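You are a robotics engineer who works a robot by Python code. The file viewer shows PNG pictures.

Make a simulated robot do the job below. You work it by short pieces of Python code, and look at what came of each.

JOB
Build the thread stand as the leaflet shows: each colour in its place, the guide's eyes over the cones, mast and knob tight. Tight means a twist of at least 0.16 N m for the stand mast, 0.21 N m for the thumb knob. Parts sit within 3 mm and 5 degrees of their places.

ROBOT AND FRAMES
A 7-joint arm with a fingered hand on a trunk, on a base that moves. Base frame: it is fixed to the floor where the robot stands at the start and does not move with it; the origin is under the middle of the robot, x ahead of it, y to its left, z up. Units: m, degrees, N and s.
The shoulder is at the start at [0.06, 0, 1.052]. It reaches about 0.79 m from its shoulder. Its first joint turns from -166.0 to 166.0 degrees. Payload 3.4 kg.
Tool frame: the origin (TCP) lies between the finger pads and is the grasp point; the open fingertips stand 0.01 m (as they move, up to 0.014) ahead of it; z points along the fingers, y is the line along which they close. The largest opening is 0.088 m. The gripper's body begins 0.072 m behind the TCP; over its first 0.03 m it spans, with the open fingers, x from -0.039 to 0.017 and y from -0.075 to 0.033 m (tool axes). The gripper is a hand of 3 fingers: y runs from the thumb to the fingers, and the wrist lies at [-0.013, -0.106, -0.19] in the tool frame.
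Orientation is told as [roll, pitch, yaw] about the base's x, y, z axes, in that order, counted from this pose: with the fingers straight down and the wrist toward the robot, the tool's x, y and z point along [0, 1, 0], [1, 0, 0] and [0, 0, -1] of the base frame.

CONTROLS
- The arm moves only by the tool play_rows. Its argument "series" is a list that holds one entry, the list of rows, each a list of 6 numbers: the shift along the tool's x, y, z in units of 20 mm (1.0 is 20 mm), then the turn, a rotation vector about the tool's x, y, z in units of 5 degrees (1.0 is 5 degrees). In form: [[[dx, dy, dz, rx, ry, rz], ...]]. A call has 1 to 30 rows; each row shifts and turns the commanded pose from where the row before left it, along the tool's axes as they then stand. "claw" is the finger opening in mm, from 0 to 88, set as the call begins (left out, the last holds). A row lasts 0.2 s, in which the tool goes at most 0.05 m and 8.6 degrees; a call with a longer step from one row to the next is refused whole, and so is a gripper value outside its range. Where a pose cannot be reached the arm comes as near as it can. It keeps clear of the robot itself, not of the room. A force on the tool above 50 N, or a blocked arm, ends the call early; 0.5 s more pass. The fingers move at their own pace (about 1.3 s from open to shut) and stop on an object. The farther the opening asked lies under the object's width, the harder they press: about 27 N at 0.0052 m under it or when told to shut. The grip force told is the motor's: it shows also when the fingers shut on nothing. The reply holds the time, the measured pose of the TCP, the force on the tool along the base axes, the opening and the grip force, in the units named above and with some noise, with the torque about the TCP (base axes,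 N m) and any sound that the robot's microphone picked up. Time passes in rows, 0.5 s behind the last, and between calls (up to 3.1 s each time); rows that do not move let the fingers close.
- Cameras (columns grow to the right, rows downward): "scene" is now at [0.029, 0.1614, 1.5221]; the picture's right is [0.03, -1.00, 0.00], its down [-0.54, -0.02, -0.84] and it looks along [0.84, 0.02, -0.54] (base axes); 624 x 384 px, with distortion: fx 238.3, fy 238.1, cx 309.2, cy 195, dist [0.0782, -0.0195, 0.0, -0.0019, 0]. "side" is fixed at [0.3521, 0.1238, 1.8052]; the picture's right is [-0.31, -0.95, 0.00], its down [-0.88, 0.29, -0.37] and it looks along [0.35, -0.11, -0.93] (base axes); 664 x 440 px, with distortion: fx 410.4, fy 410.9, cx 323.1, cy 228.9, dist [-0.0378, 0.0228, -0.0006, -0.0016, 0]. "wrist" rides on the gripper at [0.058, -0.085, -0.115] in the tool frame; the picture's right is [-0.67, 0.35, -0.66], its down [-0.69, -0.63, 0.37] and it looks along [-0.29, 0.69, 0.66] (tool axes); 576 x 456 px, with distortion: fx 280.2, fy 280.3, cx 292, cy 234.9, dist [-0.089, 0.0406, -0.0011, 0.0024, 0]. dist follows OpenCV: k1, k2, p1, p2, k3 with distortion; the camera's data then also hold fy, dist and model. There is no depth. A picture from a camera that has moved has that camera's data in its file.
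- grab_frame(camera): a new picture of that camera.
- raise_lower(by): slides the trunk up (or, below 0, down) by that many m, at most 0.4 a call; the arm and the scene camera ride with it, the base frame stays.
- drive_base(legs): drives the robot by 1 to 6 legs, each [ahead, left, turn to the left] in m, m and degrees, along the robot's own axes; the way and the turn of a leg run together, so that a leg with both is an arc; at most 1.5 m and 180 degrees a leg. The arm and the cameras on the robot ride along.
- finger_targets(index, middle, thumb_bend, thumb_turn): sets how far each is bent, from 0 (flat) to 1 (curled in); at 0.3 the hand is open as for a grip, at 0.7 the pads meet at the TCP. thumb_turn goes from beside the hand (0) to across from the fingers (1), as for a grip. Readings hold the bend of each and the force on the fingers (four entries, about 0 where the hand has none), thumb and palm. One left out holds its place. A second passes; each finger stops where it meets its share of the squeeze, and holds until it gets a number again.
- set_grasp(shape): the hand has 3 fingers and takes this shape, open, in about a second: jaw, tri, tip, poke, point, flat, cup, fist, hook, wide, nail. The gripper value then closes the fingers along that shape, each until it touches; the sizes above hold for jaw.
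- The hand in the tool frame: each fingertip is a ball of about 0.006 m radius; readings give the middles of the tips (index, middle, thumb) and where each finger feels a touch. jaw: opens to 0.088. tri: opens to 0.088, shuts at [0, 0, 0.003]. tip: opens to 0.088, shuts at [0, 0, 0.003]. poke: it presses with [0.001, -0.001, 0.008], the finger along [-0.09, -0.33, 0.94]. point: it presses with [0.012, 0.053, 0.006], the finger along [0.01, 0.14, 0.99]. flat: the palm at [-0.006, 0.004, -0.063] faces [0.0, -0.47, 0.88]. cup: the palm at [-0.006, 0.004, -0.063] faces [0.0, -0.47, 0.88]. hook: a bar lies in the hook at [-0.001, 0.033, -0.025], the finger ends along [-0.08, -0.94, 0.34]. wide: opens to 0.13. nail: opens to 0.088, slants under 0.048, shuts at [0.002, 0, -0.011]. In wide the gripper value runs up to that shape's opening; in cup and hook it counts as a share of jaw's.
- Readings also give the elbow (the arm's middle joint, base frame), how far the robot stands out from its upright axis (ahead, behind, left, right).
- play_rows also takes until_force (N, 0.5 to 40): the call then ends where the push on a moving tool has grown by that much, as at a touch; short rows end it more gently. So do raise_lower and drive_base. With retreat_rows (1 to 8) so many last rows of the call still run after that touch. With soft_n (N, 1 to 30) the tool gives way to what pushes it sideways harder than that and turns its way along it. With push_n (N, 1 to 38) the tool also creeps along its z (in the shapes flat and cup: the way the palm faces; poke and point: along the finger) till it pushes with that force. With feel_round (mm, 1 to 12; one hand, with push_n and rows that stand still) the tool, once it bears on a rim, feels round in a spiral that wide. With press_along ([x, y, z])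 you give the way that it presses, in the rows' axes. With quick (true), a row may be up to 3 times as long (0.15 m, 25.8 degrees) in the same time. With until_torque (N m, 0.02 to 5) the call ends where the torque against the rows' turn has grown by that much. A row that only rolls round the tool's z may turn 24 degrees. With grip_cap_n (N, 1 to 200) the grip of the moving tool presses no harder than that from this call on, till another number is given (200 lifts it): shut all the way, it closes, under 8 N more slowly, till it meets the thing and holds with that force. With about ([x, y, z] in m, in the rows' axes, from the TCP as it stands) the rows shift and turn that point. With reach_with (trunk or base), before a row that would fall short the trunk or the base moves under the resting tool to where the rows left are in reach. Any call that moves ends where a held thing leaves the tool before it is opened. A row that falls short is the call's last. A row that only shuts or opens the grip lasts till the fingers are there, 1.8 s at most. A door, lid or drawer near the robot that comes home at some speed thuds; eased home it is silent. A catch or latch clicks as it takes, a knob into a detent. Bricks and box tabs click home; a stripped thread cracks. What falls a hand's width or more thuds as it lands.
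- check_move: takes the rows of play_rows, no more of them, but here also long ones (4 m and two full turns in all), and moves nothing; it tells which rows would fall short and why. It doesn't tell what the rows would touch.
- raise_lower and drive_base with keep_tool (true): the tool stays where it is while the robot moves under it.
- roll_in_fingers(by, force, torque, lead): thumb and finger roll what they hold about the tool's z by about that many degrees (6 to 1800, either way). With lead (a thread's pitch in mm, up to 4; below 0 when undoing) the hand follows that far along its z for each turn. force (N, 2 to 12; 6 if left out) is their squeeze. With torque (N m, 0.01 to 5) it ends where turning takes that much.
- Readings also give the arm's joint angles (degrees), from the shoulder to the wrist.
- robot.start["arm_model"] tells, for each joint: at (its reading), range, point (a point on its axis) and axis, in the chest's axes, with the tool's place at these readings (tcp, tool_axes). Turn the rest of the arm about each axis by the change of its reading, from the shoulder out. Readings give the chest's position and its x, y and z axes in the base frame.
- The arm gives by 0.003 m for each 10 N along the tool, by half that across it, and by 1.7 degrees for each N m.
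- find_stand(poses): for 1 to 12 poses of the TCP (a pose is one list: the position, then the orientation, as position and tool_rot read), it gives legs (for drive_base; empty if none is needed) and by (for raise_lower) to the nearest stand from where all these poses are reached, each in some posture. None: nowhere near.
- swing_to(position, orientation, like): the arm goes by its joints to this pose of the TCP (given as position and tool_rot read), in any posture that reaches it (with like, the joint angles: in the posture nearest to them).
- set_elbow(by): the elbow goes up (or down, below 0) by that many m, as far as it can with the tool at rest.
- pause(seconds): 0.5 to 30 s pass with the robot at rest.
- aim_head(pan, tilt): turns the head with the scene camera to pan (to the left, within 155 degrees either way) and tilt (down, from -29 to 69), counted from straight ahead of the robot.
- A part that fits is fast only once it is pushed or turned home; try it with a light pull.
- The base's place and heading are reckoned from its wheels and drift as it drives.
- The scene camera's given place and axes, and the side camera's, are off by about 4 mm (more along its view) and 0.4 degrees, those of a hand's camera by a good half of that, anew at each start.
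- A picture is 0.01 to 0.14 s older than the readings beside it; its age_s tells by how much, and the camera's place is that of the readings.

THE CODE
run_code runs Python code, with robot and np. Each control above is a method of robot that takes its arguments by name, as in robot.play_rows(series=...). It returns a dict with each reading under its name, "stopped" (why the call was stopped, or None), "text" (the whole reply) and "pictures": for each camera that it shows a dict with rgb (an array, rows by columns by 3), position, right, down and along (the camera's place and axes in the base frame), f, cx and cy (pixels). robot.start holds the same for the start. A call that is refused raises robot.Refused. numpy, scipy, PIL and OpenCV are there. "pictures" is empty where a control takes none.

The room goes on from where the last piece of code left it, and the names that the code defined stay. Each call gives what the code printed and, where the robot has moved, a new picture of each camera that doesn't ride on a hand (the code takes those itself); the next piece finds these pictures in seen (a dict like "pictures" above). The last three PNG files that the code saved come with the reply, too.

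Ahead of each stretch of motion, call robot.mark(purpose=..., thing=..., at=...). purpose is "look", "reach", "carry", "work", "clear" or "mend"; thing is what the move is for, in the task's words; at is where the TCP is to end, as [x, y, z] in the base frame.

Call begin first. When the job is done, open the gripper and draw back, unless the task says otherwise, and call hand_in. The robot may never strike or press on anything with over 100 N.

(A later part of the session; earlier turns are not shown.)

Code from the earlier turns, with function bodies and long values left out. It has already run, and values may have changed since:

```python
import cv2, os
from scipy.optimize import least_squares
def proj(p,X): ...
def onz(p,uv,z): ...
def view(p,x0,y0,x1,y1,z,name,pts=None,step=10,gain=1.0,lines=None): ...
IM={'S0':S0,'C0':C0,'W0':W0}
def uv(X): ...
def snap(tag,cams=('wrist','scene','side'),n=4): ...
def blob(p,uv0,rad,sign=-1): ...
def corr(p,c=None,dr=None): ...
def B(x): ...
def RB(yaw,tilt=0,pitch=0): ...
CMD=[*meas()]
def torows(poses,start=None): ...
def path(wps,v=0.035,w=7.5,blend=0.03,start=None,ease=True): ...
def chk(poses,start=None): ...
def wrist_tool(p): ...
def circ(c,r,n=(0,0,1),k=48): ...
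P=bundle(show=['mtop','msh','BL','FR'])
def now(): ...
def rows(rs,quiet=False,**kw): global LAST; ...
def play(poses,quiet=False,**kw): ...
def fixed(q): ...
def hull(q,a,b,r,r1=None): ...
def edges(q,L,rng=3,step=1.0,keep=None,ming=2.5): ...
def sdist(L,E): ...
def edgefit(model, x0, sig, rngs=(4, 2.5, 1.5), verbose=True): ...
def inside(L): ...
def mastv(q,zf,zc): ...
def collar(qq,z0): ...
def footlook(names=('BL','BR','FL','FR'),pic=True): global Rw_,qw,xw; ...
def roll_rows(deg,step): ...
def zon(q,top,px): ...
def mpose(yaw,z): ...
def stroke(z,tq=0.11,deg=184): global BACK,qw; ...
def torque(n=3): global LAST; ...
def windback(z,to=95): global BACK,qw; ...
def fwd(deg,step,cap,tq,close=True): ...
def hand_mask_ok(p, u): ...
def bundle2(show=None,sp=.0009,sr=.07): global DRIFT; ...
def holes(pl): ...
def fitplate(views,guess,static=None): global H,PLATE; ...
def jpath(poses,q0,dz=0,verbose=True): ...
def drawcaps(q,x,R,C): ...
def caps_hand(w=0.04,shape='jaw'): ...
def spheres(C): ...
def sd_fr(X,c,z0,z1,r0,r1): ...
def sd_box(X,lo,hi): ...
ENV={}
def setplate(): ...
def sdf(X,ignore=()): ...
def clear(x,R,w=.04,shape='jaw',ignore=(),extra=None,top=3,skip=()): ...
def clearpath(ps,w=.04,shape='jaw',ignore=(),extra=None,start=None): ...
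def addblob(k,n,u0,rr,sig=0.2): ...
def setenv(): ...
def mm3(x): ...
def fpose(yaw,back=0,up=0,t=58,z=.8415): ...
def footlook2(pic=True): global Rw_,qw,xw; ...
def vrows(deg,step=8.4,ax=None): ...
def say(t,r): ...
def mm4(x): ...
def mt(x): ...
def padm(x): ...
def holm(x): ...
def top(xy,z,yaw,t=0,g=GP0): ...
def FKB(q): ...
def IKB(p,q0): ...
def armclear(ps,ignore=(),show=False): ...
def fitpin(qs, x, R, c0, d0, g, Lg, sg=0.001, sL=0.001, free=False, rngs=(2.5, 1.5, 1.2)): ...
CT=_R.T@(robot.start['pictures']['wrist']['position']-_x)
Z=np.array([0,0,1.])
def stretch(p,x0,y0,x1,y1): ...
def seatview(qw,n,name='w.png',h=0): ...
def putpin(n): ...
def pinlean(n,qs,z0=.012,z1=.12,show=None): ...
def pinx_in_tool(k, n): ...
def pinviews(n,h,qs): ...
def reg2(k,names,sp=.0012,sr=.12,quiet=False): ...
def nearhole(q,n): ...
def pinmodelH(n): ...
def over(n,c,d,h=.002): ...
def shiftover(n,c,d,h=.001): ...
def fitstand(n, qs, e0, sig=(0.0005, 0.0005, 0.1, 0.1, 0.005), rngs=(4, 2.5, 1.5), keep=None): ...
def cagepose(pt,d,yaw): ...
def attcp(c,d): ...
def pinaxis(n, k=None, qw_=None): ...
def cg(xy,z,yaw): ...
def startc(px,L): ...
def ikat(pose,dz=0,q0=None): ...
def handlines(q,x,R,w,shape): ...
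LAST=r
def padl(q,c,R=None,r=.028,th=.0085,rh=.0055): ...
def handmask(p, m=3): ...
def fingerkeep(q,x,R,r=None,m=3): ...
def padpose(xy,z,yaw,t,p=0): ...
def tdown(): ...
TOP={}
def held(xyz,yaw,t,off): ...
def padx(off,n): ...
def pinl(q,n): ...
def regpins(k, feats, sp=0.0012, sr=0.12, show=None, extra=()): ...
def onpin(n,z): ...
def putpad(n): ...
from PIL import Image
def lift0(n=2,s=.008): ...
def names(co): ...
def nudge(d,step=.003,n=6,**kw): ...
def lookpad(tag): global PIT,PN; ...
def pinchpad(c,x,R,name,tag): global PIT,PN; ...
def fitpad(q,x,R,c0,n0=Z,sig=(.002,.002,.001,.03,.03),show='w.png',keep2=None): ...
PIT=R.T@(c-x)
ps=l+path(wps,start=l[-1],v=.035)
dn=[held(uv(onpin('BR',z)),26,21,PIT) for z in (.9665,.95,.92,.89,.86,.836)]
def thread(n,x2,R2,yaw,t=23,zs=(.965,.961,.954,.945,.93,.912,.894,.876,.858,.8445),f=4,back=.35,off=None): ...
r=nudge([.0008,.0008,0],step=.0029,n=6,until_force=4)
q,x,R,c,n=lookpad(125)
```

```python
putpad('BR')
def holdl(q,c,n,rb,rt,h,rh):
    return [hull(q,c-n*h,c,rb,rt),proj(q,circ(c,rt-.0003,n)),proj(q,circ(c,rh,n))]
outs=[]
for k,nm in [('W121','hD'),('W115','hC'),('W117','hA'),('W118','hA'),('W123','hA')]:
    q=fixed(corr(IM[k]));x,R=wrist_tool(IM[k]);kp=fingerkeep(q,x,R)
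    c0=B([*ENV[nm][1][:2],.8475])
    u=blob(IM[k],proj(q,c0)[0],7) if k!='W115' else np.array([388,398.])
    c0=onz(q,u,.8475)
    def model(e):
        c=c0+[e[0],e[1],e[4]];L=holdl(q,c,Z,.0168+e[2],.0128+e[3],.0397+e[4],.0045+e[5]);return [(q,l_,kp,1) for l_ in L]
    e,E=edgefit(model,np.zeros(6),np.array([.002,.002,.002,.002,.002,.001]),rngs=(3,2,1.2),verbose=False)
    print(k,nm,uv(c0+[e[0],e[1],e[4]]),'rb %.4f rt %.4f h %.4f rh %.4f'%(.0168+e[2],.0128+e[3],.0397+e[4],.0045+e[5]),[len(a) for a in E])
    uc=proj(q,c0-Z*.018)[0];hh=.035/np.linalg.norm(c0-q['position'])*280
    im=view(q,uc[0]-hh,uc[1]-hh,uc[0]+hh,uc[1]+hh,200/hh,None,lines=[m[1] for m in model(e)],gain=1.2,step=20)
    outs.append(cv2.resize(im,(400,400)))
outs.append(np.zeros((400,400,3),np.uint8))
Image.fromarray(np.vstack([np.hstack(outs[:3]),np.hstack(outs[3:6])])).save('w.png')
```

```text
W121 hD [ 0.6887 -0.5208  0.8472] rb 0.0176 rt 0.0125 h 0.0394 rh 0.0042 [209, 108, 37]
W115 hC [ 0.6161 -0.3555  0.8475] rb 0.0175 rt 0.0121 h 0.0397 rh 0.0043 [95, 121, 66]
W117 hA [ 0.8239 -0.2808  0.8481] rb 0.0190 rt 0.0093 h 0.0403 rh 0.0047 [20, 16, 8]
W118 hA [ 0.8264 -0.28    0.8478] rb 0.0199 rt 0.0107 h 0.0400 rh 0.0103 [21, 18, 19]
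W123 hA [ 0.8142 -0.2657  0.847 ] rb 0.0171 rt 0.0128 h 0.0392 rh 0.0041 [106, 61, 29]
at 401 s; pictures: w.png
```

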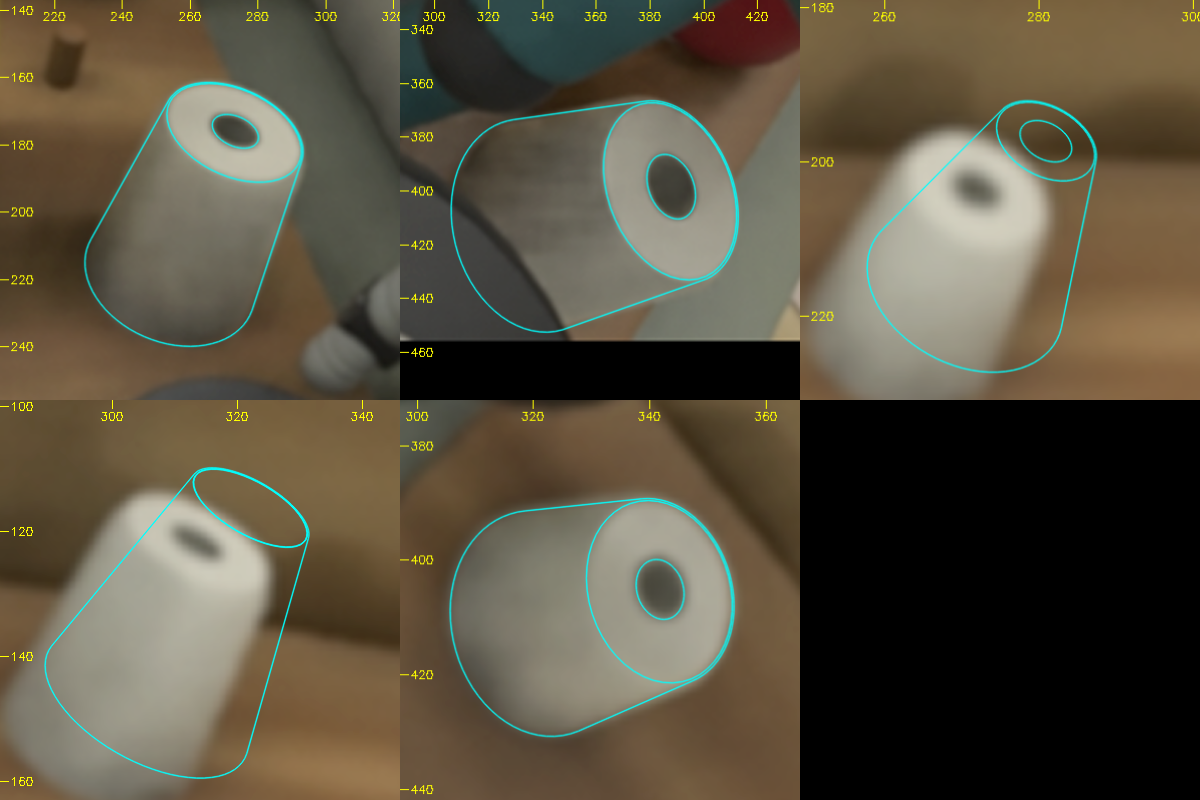

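```python
for nm in ('hA','hB','hC','hD'):
    e_=ENV[nm];ENV[nm]=('fr',e_[1],.807,.8475,.0175,.0125)
for nm in ('hA','hB','hC','hD'):
    s=[]
    for yaw in range(-130,71,10):
        pp=padpose(ENV[nm][1][:2],.838,yaw,22)
        cl=clear(*pp,.044,'tip',top=1,ignore=(nm,'tray','table'))[0]
        s.append('%d:%d%s'%(yaw,cl[0],'' if cl[0]>12 else cl[1]))
    print(nm,' '.join(s))
HIT=np.array([.003,-.001,-.006])
for pn in ('BL','BR','FL','FR'):
    s=[]
    for yaw in range(-120,71,10):
        dn=[held(uv(onpin(pn,z)),yaw,22,HIT) for z in (.999,.96,.93,.90,.8745)]
        cl=min(clear(*p_,.044,'tip',top=1,ignore=('plate','pin'+pn,'pad'+pn))[0] for p_ in dn)
        e=max(ikat(p_)[1] for p_ in (dn[0],))
        s.append('%d:%d%s%s'%(yaw,cl[0],'' if cl[0]>12 else cl[1],'' if e<.001 else '(X%d)'%(e*1000)))
    print(pn,' '.join(s))
```

```text
hA -130:3leaflet -120:-4pinBR -110:-17pinBR -100:-22pinBR -90:-13pinBR -80:0mast -70:13 -60:8leaflet -50:3leaflet -40:-1leaflet -30:-5leaflet -20:-9leaflet -10:-12leaflet 0:-13leaflet 10:-14leaflet 20:-14leaflet 30:-12leaflet 40:-11leaflet 50:-10leaflet 60:-9leaflet 70:-6leaflet
hB -130:-45mast -120:-42mast -110:-18mast -100:-20pinFR -90:-17pinFR -80:-4pinFR -70:-7black -60:-10black -50:-12black -40:-10black -30:-6black -20:-2black -10:-1black 0:-1black 10:2black 20:4rack 30:4rack 40:3knob 50:2knob 60:2knob 70:3knob
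hC -130:5black -120:8black -110:11black -100:14 -90:8red -80:5red -70:3red -60:4red -50:8red -40:7red -30:2red -20:0red -10:-1red 0:-1red 10:-4red 20:-8red 30:-9red 40:-8red 50:-5red 60:0red 70:1red
hD -130:-8yellow -120:-8yellow -110:-4yellow -100:-1yellow -90:2yellow -80:7yellow -70:12 -60:15 -50:11bin -40:8bin -30:6bin -20:-2bin -10:-12bin 0:-17bin 10:-17bin 20:-19bin 30:-19bin 40:-19bin 50:-19bin 60:-17bin 70:-17bin
BL -120:18(X54) -110:21(X36) -100:21(X11) -90:15 -80:12 -70:11mast -60:6pinFL -50:2pinFL -40:4pinFL -30:-3collar -20:-14collar -10:-25mast 0:-29mast 10:-20mast 20:-12mast 30:-10mast 40:-8collar 50:-10collar 60:-4collar(X10) 70:6collar(X27)
BR -120:-1collar(X12) -110:-13collar -100:-25mast -90:-30mast -80:-21mast -70:-13mast -60:-12mast -50:-8collar -40:-13collar -30:-7collar -20:4collar -10:17 0:31 10:36 20:41 30:45 40:44 50:45 60:46(X13) 70:49(X28)
FL -120:54(X34) -110:49 -100:45 -90:40 -80:36 -70:33 -60:27 -50:23 -40:20 -30:21 -20:24 -10:23 0:18 10:14 20:13 30:7pinFR 40:2pinFR 50:4pinFR 60:-2collar 70:-14collar
FR -120:-7collar -110:3collar -100:16 -90:30 -80:36 -70:39 -60:42 -50:39 -40:35 -30:34 -20:34 -10:35 0:35 10:34 20:32 30:27 40:22 50:19 60:19 70:22
at 401 s; pictures: none, as the robot has not moved
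```

```python
for yaw in (15,20,25,30,35):
  for tl in (20,24):
    pp=padpose(ENV['hB'][1][:2],.8405,yaw,tl)
    print(yaw,tl,clear(*pp,.04,'tip',top=3,ignore=('hB','tray','table')),clear(*pp,.066,'tip',top=2,ignore=('hB','tray','table')))
xa,Ra=CMD
hov=padpose((.7111,-.258),.848,27,22)
p1=path([(xa+B([.002,-.005,.02]),Ra),(xa+B([.003,-.022,.038]),Ra)],v=.03,ease=False)
p2=path([padpose((.725,-.245),.874,27,22),padpose((.7111,-.258),.868,27,22),hov],start=p1[-1],v=.025,blend=.015)
clearpath(p1,.066,'tip',ignore=('plate','padBR'));clearpath(p2,.066,'tip',start=p1[-1]);clearpath(p2,.042,'tip',start=p1[-1]);chk(p1+p2)
```

```text
15 20 [(4.6, 'black', 'thumb'), (7.0, 'rack', 'tip'), (11.7, 'knob', 'tip')] [(0.1, 'black', 'thumb'), (7.0, 'rack', 'tip')]
15 24 [(5.3, 'black', 'thumb'), (7.0, 'rack', 'tip'), (11.7, 'knob', 'tip')] [(0.1, 'black', 'thumb'), (7.0, 'rack', 'tip')]
20 20 [(6.3, 'black', 'thumb'), (7.0, 'rack', 'tip'), (10.2, 'knob', 'tip')] [(1.2, 'black', 'thumb'), (7.0, 'rack', 'tip')]
20 24 [(6.5, 'black', 'thumb'), (7.0, 'rack', 'tip'), (10.1, 'knob', 'tip')] [(1.5, 'black', 'thumb'), (7.0, 'rack', 'tip')]
25 20 [(7.0, 'rack', 'tip'), (7.8, 'black', 'thumb'), (8.8, 'knob', 'tip')] [(2.7, 'black', 'tip'), (7.0, 'rack', 'tip')]
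25 24 [(7.0, 'rack', 'tip'), (8.2, 'black', 'thumb'), (8.8, 'knob', 'tip')] [(2.7, 'black', 'tip'), (7.1, 'rack', 'tip')]
30 20 [(7.0, 'rack', 'tip'), (7.7, 'knob', 'tip'), (9.6, 'black', 'thumb')] [(3.8, 'black', 'tip'), (6.0, 'knob', 'tip')]
30 24 [(7.0, 'rack', 'tip'), (7.7, 'knob', 'tip'), (10.3, 'black', 'thumb')] [(3.8, 'black', 'tip'), (6.0, 'knob', 'tip')]
35 20 [(6.8, 'knob', 'tip'), (7.1, 'rack', 'tip'), (11.9, 'black', 'thumb')] [(5.4, 'knob', 'tip'), (5.5, 'black', 'tip')]
35 24 [(6.8, 'knob', 'tip'), (7.1, 'rack', 'tip'), (12.6, 'black', 'thumb')] [(5.4, 'black', 'tip'), (5.4, 'knob', 'tip')]
clearance [(11.6, 'pinBR', 'mid', 0), (29.9, 'strips', 'tip', 0), (30.0, 'leaflet', 'fing', 0), (32.4, 'pinFR', 'cam', 0), (33.9, 'table', 'tip', 0)]
clearance [(3.8, 'black', 'tip', 5), (13.8, 'knob', 'tip', 5), (14.6, 'rack', 'tip', 5), (16.9, 'hB', 'mid', 5), (24.1, 'pinBR', 'tip', 1)]
clearance [(7.5, 'hB', 'tip', 5), (9.1, 'black', 'thumb', 5), (14.5, 'rack', 'tip', 5), (14.6, 'knob', 'tip', 5), (19.2, 'pinBR', 'tip', 0)]
8 every row is in reach
fingertips at the last pose, as now bent (base frame): [[0.772, 0.079, 0.847], [0.773, 0.037, 0.891], [0.731, 0.029, 0.848]]
at 401 s; pictures: scene, side
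```

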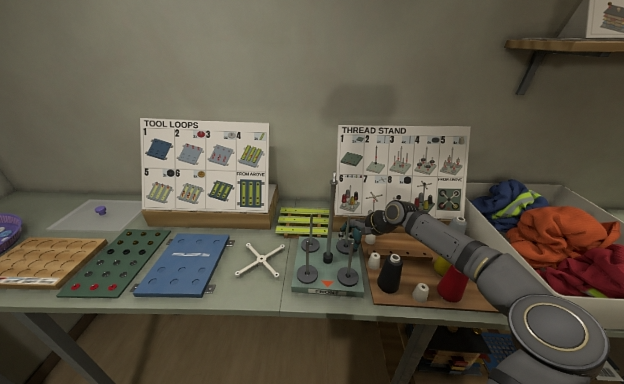

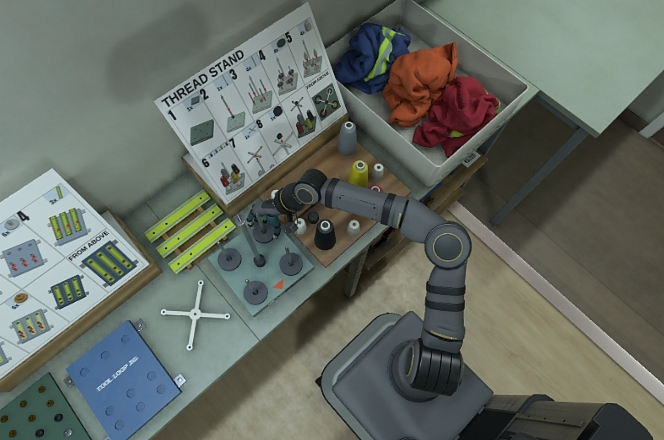

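```python
def conel(q,c,n,p):
    rb,rt,ht,rc,hc,rh=p   # c: core top centre
    return [hull(q,c-n*(hc-.001),c-n*(hc-ht+.001),rb,rt),hull(q,c-n*(hc-ht),c,rc),proj(q,circ(c,rh,n))]
outs=[]
for k,nm in [('W109','grey'),('W115','grey'),('W115','yellow')]:
    q=fixed(corr(IM[k]));x,R=wrist_tool(IM[k]);kp=fingerkeep(q,x,R)
    c0=B([*ENV[nm][1][:2],.918])
    uc=proj(q,c0-Z*.05)[0];hh=.075/np.linalg.norm(c0-Z*.03-q['position'])*280
    im=view(q,uc[0]-hh,uc[1]-hh,uc[0]+hh,uc[1]+hh,300/hh,None,lines=conel(q,c0,Z,(.027,.020,.101,.0115,.110,.007)),gain=1.4,step=20)
    outs.append(cv2.resize(im,(600,600)))
Image.fromarray(np.hstack(outs)).save('w.png')
```

```text
at 401 s; pictures: w.png
```

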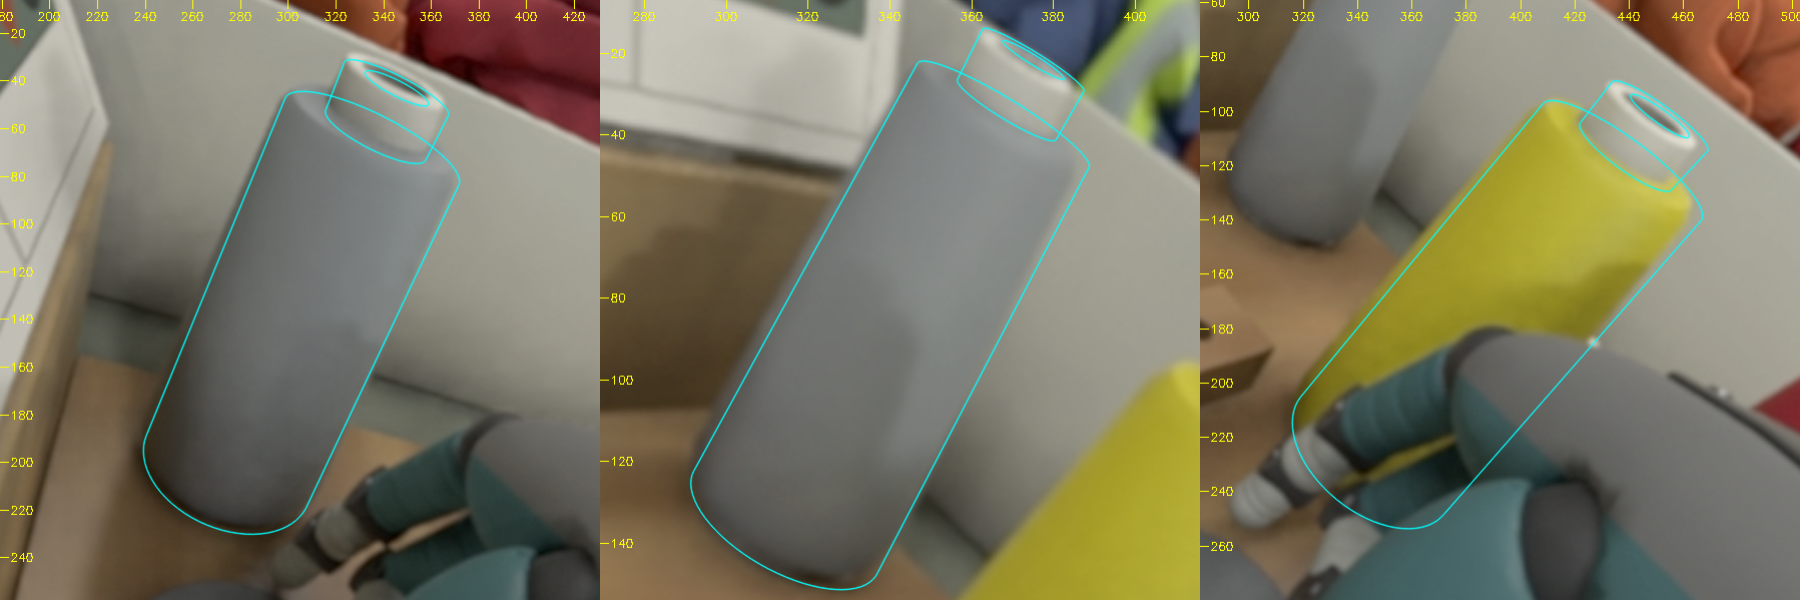

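```python
hov=padpose((.7111,-.258),.849,32,22)
robot.mark(purpose='reach',thing='first cone holder',at=[float(v) for v in hov[0]])
r=rows([[0]*6]+torows(p1),claw=66,quiet=True)
p2=path([padpose((.727,-.243),.874,31,22),padpose((.7111,-.258),.868,32,22),hov],v=.022,blend=.015)
r=play(p2,claw=40)
def fithold(q,x,R,c0,n0=Z,sig=(.002,.002,.001,.02,.02),show='p.png',keep2=None,multi=True):
    k=fingerkeep(q,x,R);kk=k if keep2 is None else (lambda u:k(u) and keep2(u))
    a=np.cross(n0,[1,0,0]);a/=np.linalg.norm(a);b=np.cross(n0,a);best=None
    for da,db in ([(0,0),(.002,0),(-.002,0),(0,.002),(0,-.002)] if multi else [(0,0)]):
        c1=c0+a*da+b*db
        def un(e,c1=c1): n=n0+a*e[3]+b*e[4];return c1+e[:3],n/np.linalg.norm(n)
        def model(e,un=un):
            c,n=un(e);return [(q,l_,kk,1) for l_ in holdl(q,c,n,.0174,.0124,.0395,.00425)]
        e,E=edgefit(model,np.zeros(5),np.array(sig),rngs=(3,2,1.2),verbose=False)
        s=len(E[0])+len(E[1])+3*len(E[2])-np.sum((e[3:]/.03)**2)*3
        if best is None or s>best[0]+3: best=(s,e,E,un,model)
    s,e,E,un,model=best;c,n=un(e)
    print('holder top',uv(c),'bottom',uv(c-n*.0395),'tilt',np.degrees(uv(n)[:2]).round(1),'in tool',(R.T@(c-x)).round(4),(R.T@n).round(3),[len(i) for i in E])
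    if show:
        u=proj(q,c-n*.015)[0];h=.032/np.linalg.norm(c-q['position'])*q['f']*1.2
        view(q,u[0]-h,u[1]-h,u[0]+h,u[1]+h,400/h,show,gain=1.1,lines=[m[1] for m in model(e)],pts=np.vstack(E)[::3])
    return c,n
snap(126)
q=fixed(corr(IM['W126']));x,R=wrist_tool(IM['W126'])
c,n=fithold(q,x,R,B([.7111,-.258,.8473]),sig=(.002,.002,.001,.01,.01))
view(q,0,0,576,456,2,'w.png',step=20,gain=1.3);
```

```text
t 404.4 uv [ 0.7103 -0.2596  0.8508] rot [22.2 -0.3 32. ] F [ 0.5  0.2 -0.1] T [0.022 0.001 0.   ] w 0.0391 gf 0.0 ff [0.0, 0.0, 0.1, 0.1, 0.0, 0.1] q [-107.9, -63.3, -92.8, 90.1, -31.1, 57.3, -17.8] stopped: None
   | joints allow a turn about the tool's z of: [140.0, -70.0]
    cam [ 0.7108 -0.2595  0.8512] [22.15 -0.43 32.06]    fk [ 0.7104 -0.2612  0.8503] [22.26 -0.34 31.87]    fused [ 0.7105 -0.2601  0.8508] [22.21 -0.36 31.97]
    aim [ 0.7116 -0.2589  0.8507]
holder top [ 0.7102 -0.2574  0.8482] bottom [ 0.7102 -0.2574  0.8087] tilt [-0.  0.] in tool [0.0008 0.0006 0.0035] [ 0.377  0.007 -0.926] [101, 107, 47]
at 404 s; pictures: scene, side, p.png, w.png
```

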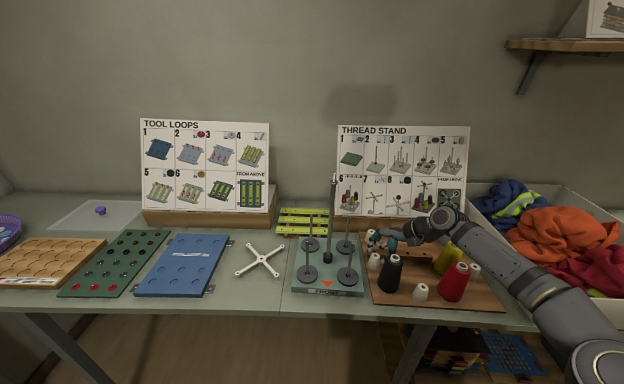

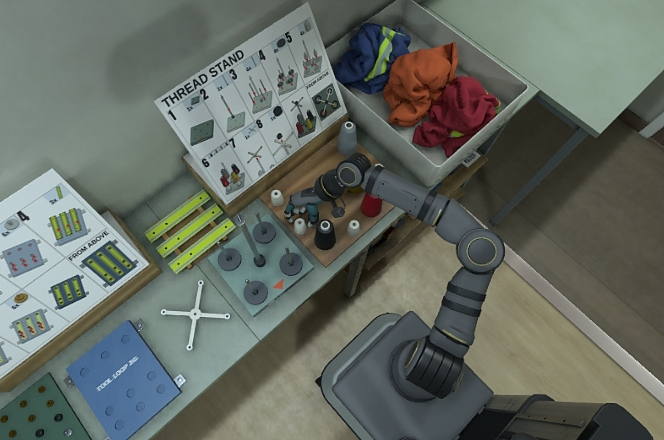

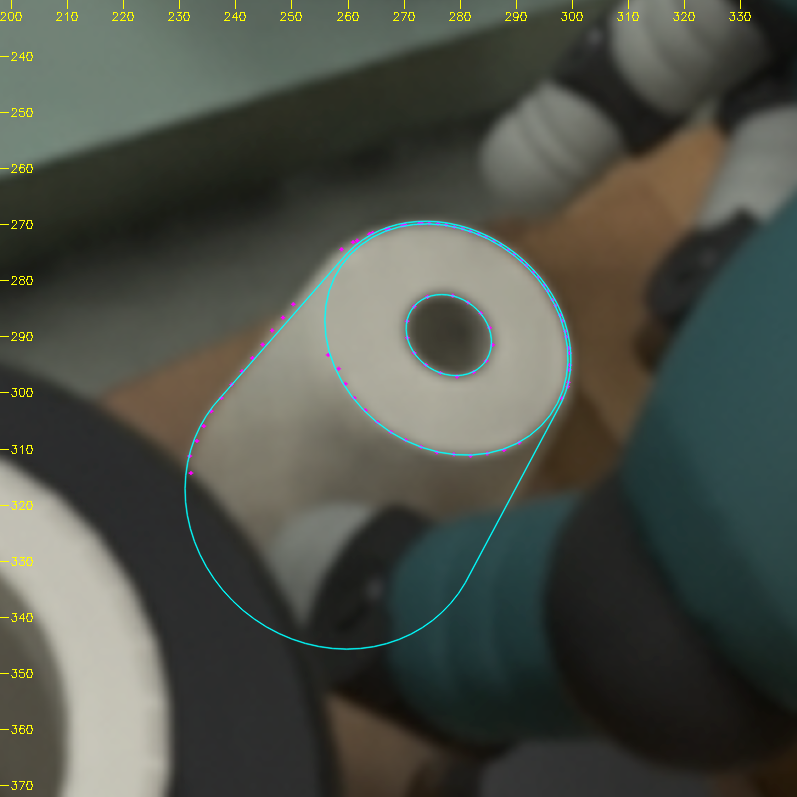

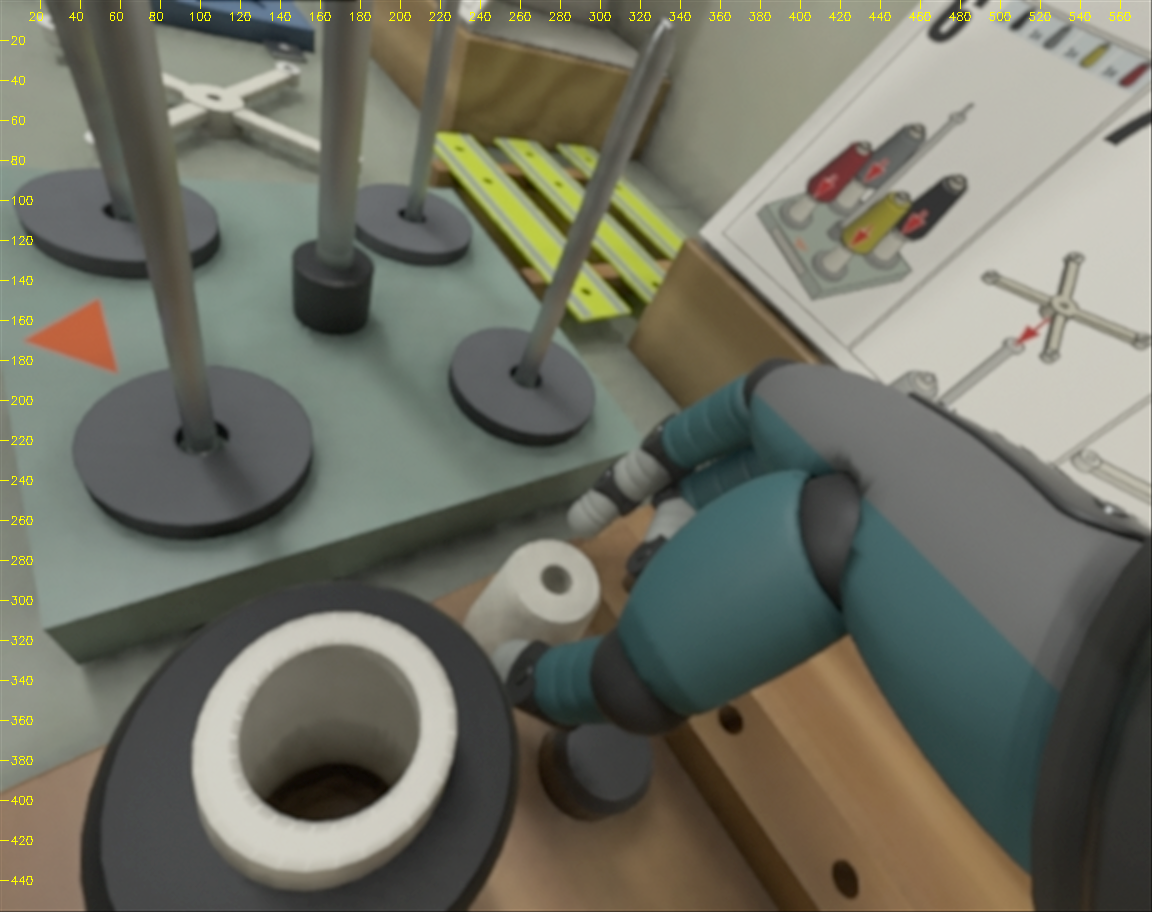

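```python
def lookhold(tag,c0=None,n0=None,sig=(.0015,.0015,.001,.03,.03)):
    global HIT,HN
    snap(tag,('wrist',))
    q=fixed(corr(IM['W%d'%tag]));x,R=wrist_tool(IM['W%d'%tag])
    c,n=fithold(q,x,R,x+R@HIT if c0 is None else c0,R@HN if n0 is None else n0,sig=sig)
    HIT=R.T@(c-x);HN=R.T@n
    return q,x,R,c,n
def pinchhold(c,x,R,tag,depth=.0078):
    d=c-Z*depth-(x+R@np.array([.0003,0,.002]));print('corr',uv(d));assert np.linalg.norm(d[:2])<.005
    xa,Ra=CMD
    r=play([(xa+np.r_[d[:2],d[2]*.55],Ra),(xa+d,Ra)],until_force=3,quiet=True)
    if r['stopped']: print(r['text']);return
    r=rows([[0]*6]*2,claw=0,grip_cap_n=6)
    x,R=now()
    return lookhold(tag,x+R@[.0003,0,.002]+Z*depth,Z,sig=(.002,.002,.001,.01,.01))
q,x,R,c,n=pinchhold(c,x,R,127)
```

```text
corr [-0.      0.0012 -0.009 ]
t 406.9 uv [ 0.711  -0.2583  0.8416] rot [22.2 -0.3 32. ] F [ 0.3  0.3 -0.1] T [-0.026 -0.01  -0.03 ] w 0.0208 gf 6.1 ff [5.8, 0.0, 0.0, 0.0, 5.7, 0.0] q [-108.1, -63.8, -93.5, 90.8, -31.6, 56.3, -18.0] stopped: None
   | mean force: [0.17, 0.31, 0.09]
   | touch: [[0.0003, 0.0121, 0.004], -, [0.0002, -0.0143, 0.0038]]
   | joints allow a turn about the tool's z of: [140.0, -70.0]
    cam [ 0.7109 -0.2607  0.8402] [22.06 -0.24 32.06]    fk [ 0.7106 -0.2595  0.8422] [22.16 -0.3  32.02]    fused [ 0.7108 -0.2595  0.8413] [22.14 -0.28 32.03]
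holder top [ 0.7073 -0.261   0.8475] bottom [ 0.7058 -0.2618  0.808 ] tilt [2.1 1.2] in tool [ 0.0044 -0.0032 -0.0061] [ 0.374  0.047 -0.926] [86, 38, 37]
at 407 s; pictures: scene, side, p.png
```

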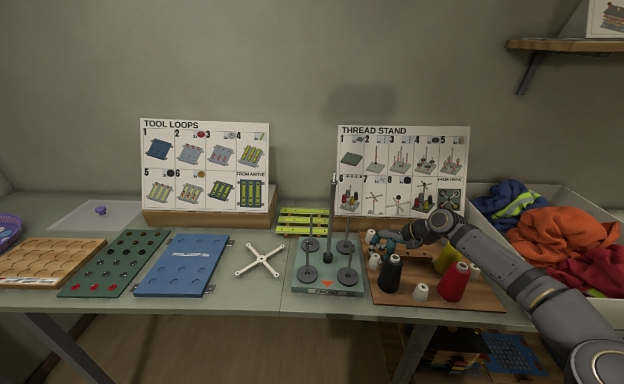

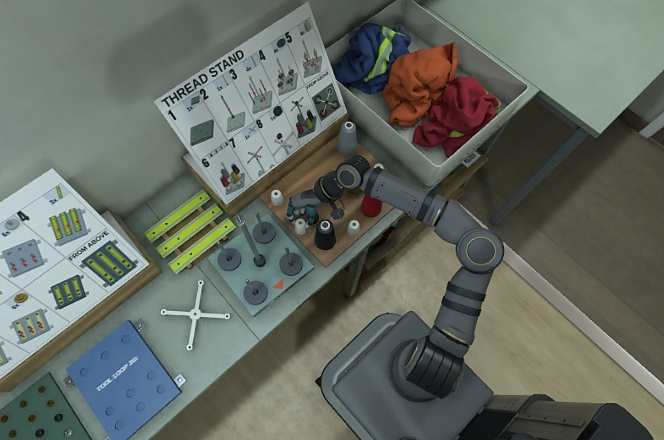

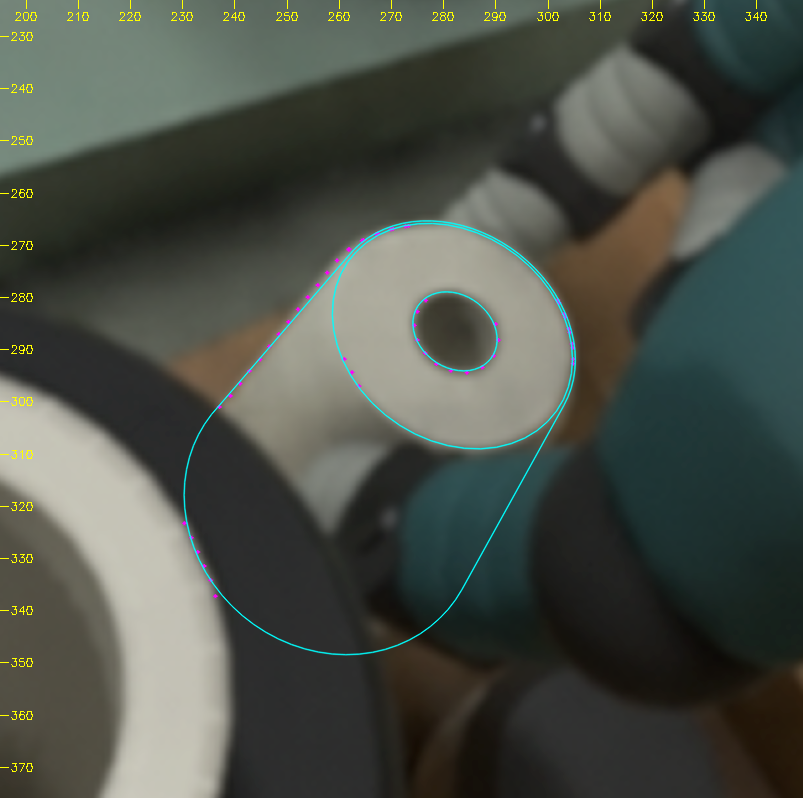

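```python
T_=np.array(LAST['fingertips']);print(T_)
def ydepth(p,y):
    d=p-CT;return CT+d*(y-CT[1])/d[1]
HIT=ydepth(HIT,(T_[0,1]+T_[2,1])/2);print(HIT,CT)
HN=RB(0,22).T@Z
def holdx(off,n): return [(off-n*.008,off-n*.03,.0165,'holder'),(off-n*.033,off-n*.0331,.0175,'holder')][:1]+[(off-n*.036+.013*(np.cos(a)*np.cross(n,[0,1,0])+np.sin(a)*np.array([0,1,0])),off-n*.036+.013*(np.cos(a+.8)*np.cross(n,[0,1,0])+np.sin(a+.8)*np.array([0,1,0])),.0042,'holder') for a in np.arange(8)*.8]
ENV.pop('hB',None)
t=uv(TOP['BR']);l=lift0(1,.01)
wps=[held([.712,-.257,.95],32,22,HIT),held([.725,-.235,1.012],31,22,HIT),held([.752,-.187,1.010],30,22,HIT),held([t[0],t[1],.998],30,22,HIT)]
ps=l+path(wps,start=l[-1],v=.033,blend=.02)
clearpath(ps,.026,'tip',extra=holdx(HIT,HN));chk(ps)
dn=[held(uv(onpin('BR',z)),30,22,HIT) for z in (.998,.96,.93,.90,.8745)]
clearpath(dn,.04,'tip',ignore=('plate',),start=dn[0])
```

```text
[[ 0.0006  0.0164  0.0037]
 [-0.0071 -0.0036 -0.0448]
 [-0.0007 -0.0185  0.003 ]]
[ 0.003  -0.001  -0.0033] [ 0.0584 -0.0856 -0.1144]
clearance [(-2.9, 'tray', 'holder', 0), (-1.5, 'pinBR', 'holder', 9), (1.1, 'table', 'holder', 0), (7.9, 'rack', 'holder', 1), (10.4, 'knob', 'holder', 0)]
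10 every row is in reach
fingertips at the last pose, as now bent (base frame): [[0.773, 0.164, 0.991], [0.782, 0.135, 1.033], [0.753, 0.137, 0.992]]
clearance [(7.3, 'pinBR', 'mid', 4), (26.0, 'padBR', 'tip', 4), (48.4, 'strips', 'tip', 4), (51.0, 'leaflet', 'fing', 4), (51.4, 'stand', 'fing', 4)]
at 407 s; pictures: scene, side
```

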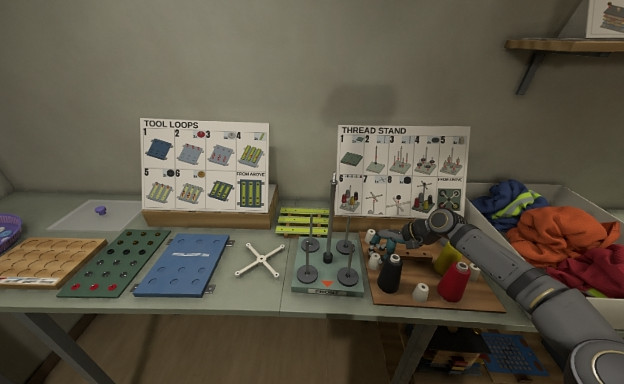

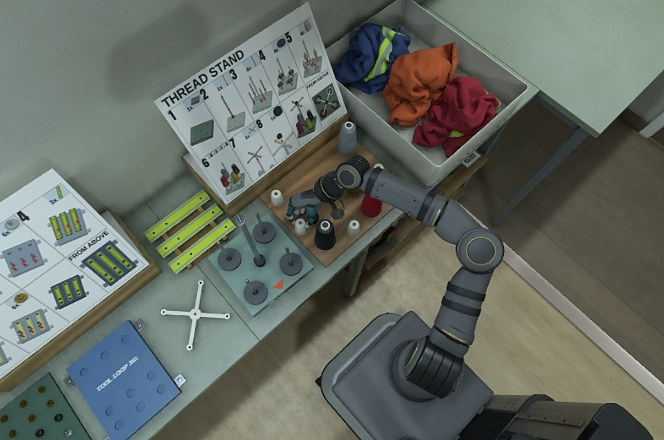

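```python
def holdx(off,n):
    a1=np.cross(n,[0,1,0]);a1/=np.linalg.norm(a1);a2=np.cross(n,a1)
    return [(off-n*.010,off-n*.023,.0155,'holder')]+[(off-n*.0355+.0133*(np.cos(a)*a1+np.sin(a)*a2),off-n*.0355+.0133*(np.cos(a+.8)*a1+np.sin(a+.8)*a2),.0042,'holder') for a in np.arange(8)*.8]
robot.mark(purpose='carry',thing='first cone holder to the back-right pin',at=[float(v) for v in dn[-1][0]])
r=play(ps)
q,x,R,c,n=lookhold(128)
snap(128,('scene','side'),n=8)
print('pin',uv(TOP['BR']),LAST['fingertips'])
view(q,0,0,576,456,2,'w.png',step=20,gain=1.3,lines=sum([pinl(q,k) for k in ('FL','FR','BL','BR')],[]));
```

```text
t 409.5 uv [ 0.7588 -0.175   0.992 ] rot [21.8  0.  30.1] F [0.2 1.2 0.1] T [ 0.005 -0.013 -0.01 ] w 0.0207 gf 6.0 ff [5.4, 0.1, 0.0, 0.0, 5.6, 0.0] q [-133.6, -51.9, -93.5, 60.1, -28.4, 72.1, -5.6] stopped: None
   | touch: [[-0.0004, 0.0124, 0.0043], -, [-0.0021, -0.0143, 0.0028]]
   | joints allow a turn about the tool's z of: [80.0, -40.0]
    cam [ 0.7599 -0.1759  0.9925] [21.75 -0.05 30.19]    fk [ 0.7589 -0.1768  0.9926] [21.9   0.07 30.06]    fused [ 0.7592 -0.1759  0.9924] [21.82  0.   30.11]
    aim [ 0.7596 -0.1769  0.9938]
holder top [ 0.7573 -0.1758  0.9985] bottom [ 0.7577 -0.1764  0.959 ] tilt [-0.6  0.8] in tool [ 0.0035 -0.0022 -0.005 ] [ 0.387 -0.001 -0.922] [111, 44, 39]
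pin [ 0.7579 -0.1761  0.9525] [[0.0006, 0.0164, 0.0037], [-0.006, -0.0019, -0.0487], [0.0004, -0.0197, 0.0021]]
at 409 s; pictures: scene, side, p.png, w.png
```

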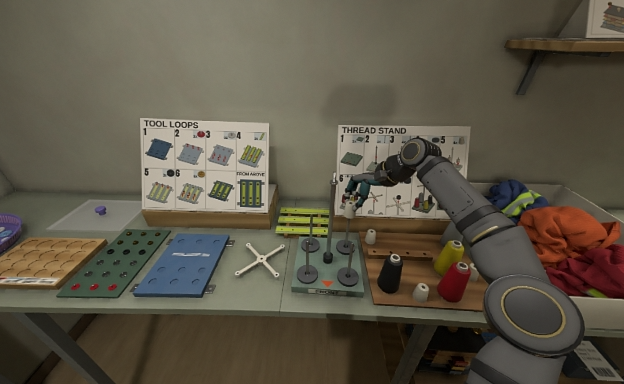

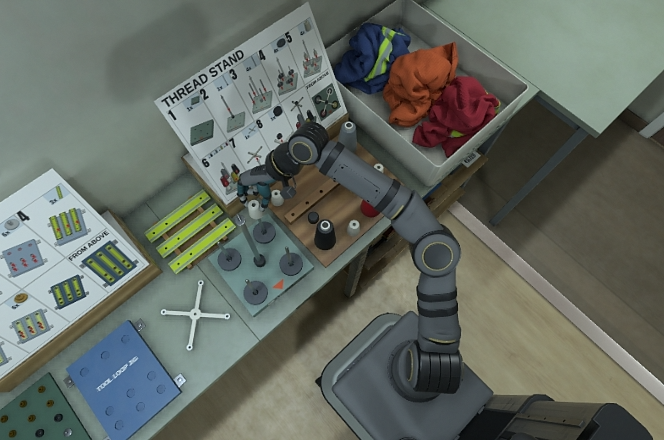

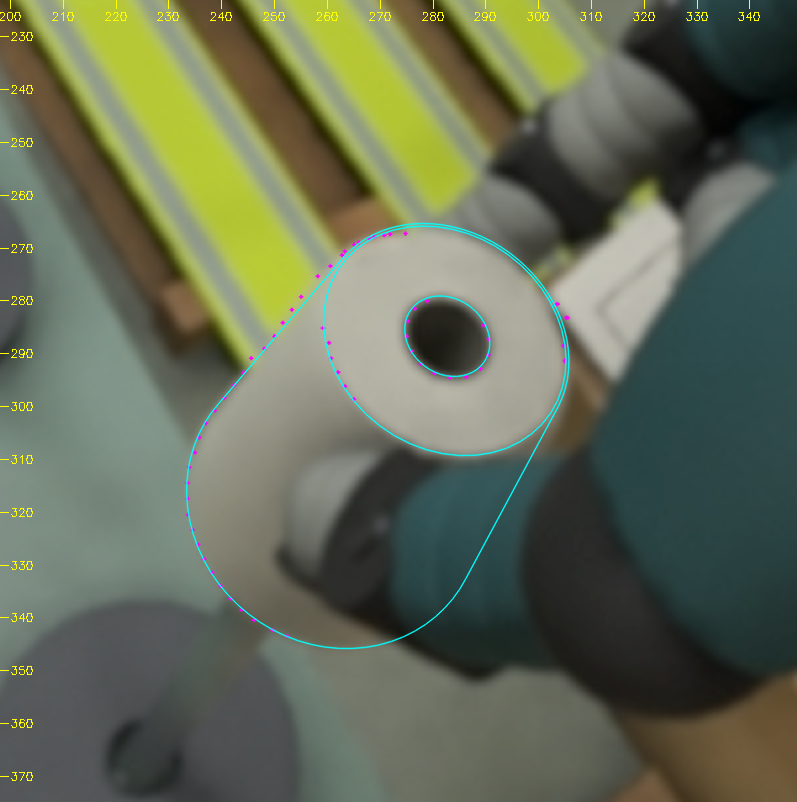

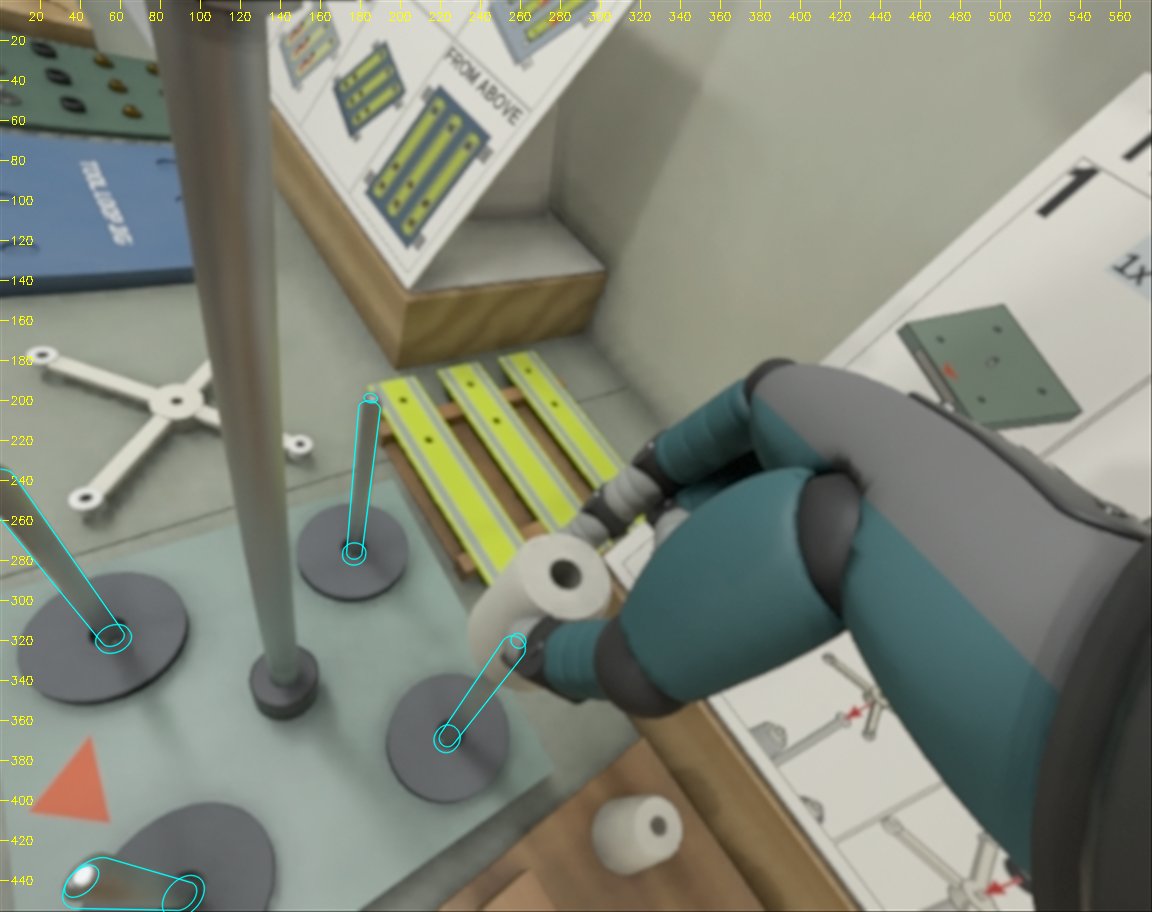

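```python
def edgefit(model,x0,sig,rngs=(4,2.5,1.5),verbose=True):
    x=np.array(x0,float)
    for rg in rngs:
        M=model(x);E=[edges(m[0],m[1],rg,keep=m[2]) for m in M]
        def f(y):
            rs=[sdist(m[1],e)*m[3] for m,e in zip(model(y),E) if len(e)]
            r=np.concatenate(rs) if rs else np.zeros(0)
            return np.r_[np.sign(r)*.7*np.sqrt(np.log1p((r/.7)**2)),(y-x0)/sig]
        s=least_squares(f,x,x_scale=np.array(sig));x=s.x
    if verbose: print('edgefit',x,[(len(e),round(float(np.median(np.abs(sdist(m[1],e)))),2)) for m,e in zip(model(x),E) if len(e)])
    return x,E
def padf(n): return ('o',P[n]+[0,0,.0092],.0284,.35)
hk=inside(hull(q,c-n*.041,c,.019,.014))
qq,x2,R2=regpins('W128',[padf('BR'),padf('BL'),padf('FL'),padf('FR'),('s','BL',.02,.115),('s','BR',.02,.07),('s','FL',.02,.11),('s','FR',.02,.11),('m',.87,1.07)],show=(0,170,330,456),extra=(hk,),sp=.0008,sr=.08)
print('holder bottom',uv(x2+R2@(HIT-HN*.0395)),'with y depth',uv(x2+R2@(ydepth(HIT,-.0013)-HN*.0395)),'pin',uv(TOP['BR']))
```

```text
W128 shift [-0.2 -0.1 -0.6] [ 0.02 -0.   -0.02] tool [ 0.7597 -0.176   0.9919] [112, 147, 206, 97, 53, 47, 10, 6, 67, 68, 0, 2, 250, 232]
holder bottom [ 0.7575 -0.1764  0.9584] with y depth [ 0.7584 -0.1761  0.957 ] pin [ 0.7579 -0.1761  0.9525]
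at 409 s; pictures: w.png
```

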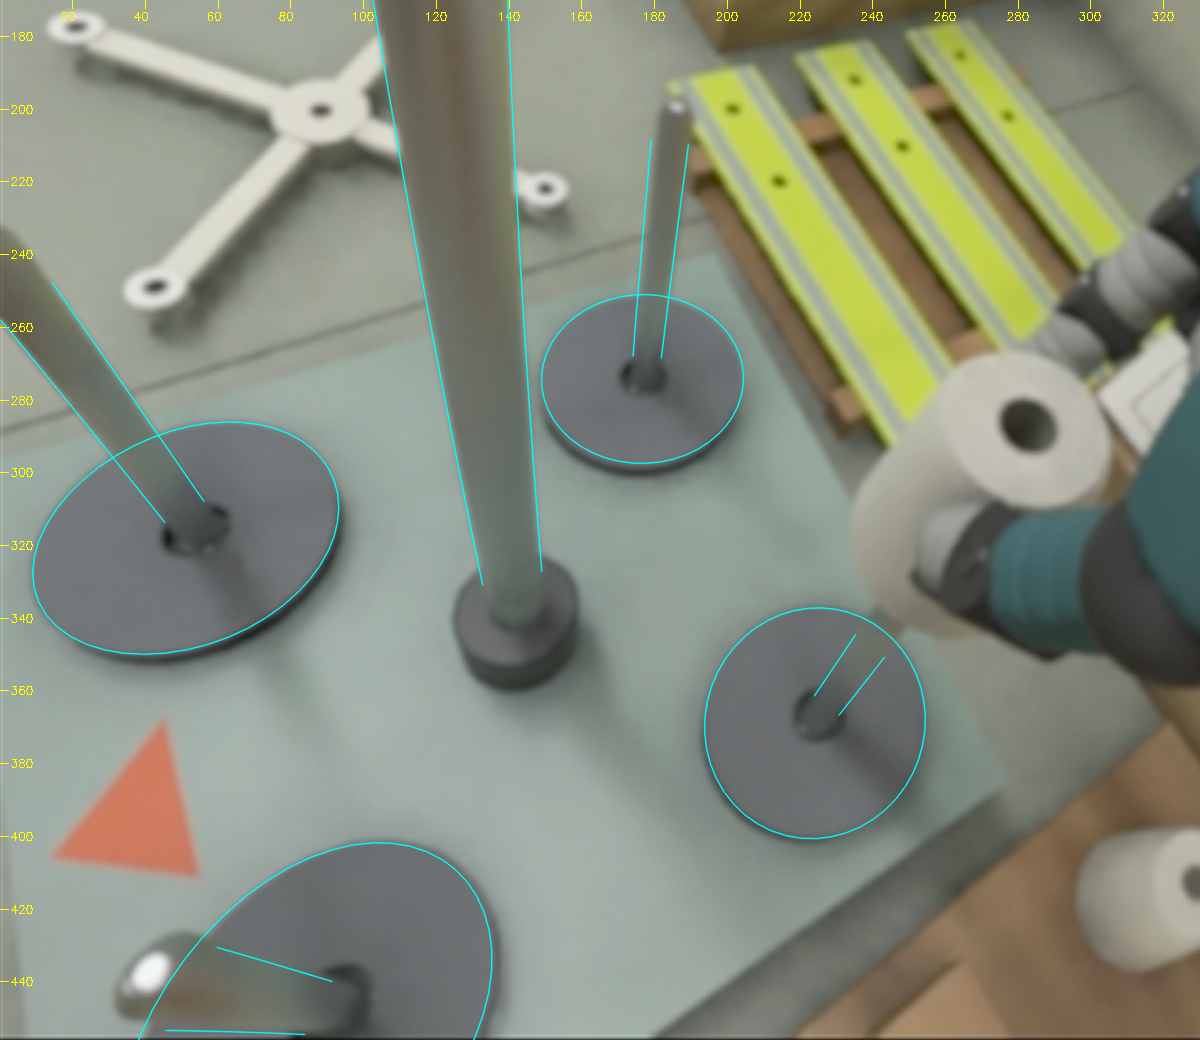

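```python
xa,Ra=CMD
r=play([(xa-Z*d_,Ra) for d_ in (.003,.006,.009,.012,.016,.02,.025)],until_force=2.5)
q,x,R,c,n=lookhold(129)
print('pin',uv(TOP['BR']))
```

```text
t 411.4 uv [ 0.7602 -0.176   0.9689] rot [21.8 -0.1 30.1] F [1.1 0.4 0.1] T [-0.027  0.012  0.01 ] w 0.0207 gf 6.5 ff [5.5, 0.0, 0.1, 0.0, 5.7, 0.0] q [-131.2, -53.2, -93.7, 65.3, -28.8, 68.0, -5.9] stopped: None
   | touch: [[-0.0001, 0.0125, 0.0036], -, [-0.0013, -0.0145, 0.0033]]
   | joints allow a turn about the tool's z of: [80.0, -40.0]
    cam [ 0.7616 -0.1764  0.9687] [21.7  -0.05 30.05]    fk [ 0.76   -0.1765  0.9689] [21.87 -0.05 30.04]    fused [ 0.7606 -0.1763  0.9688] [21.79 -0.07 30.06]
    aim [ 0.7592 -0.1759  0.9674]
holder top [ 0.759  -0.1763  0.9744] bottom [ 0.7591 -0.1769  0.9349] tilt [-0.1  0.9] in tool [ 0.0034 -0.0022 -0.0048] [ 0.383  0.008 -0.924] [119, 42, 36]
pin [ 0.7579 -0.1761  0.9525]
at 411 s; pictures: scene, side, p.png
```

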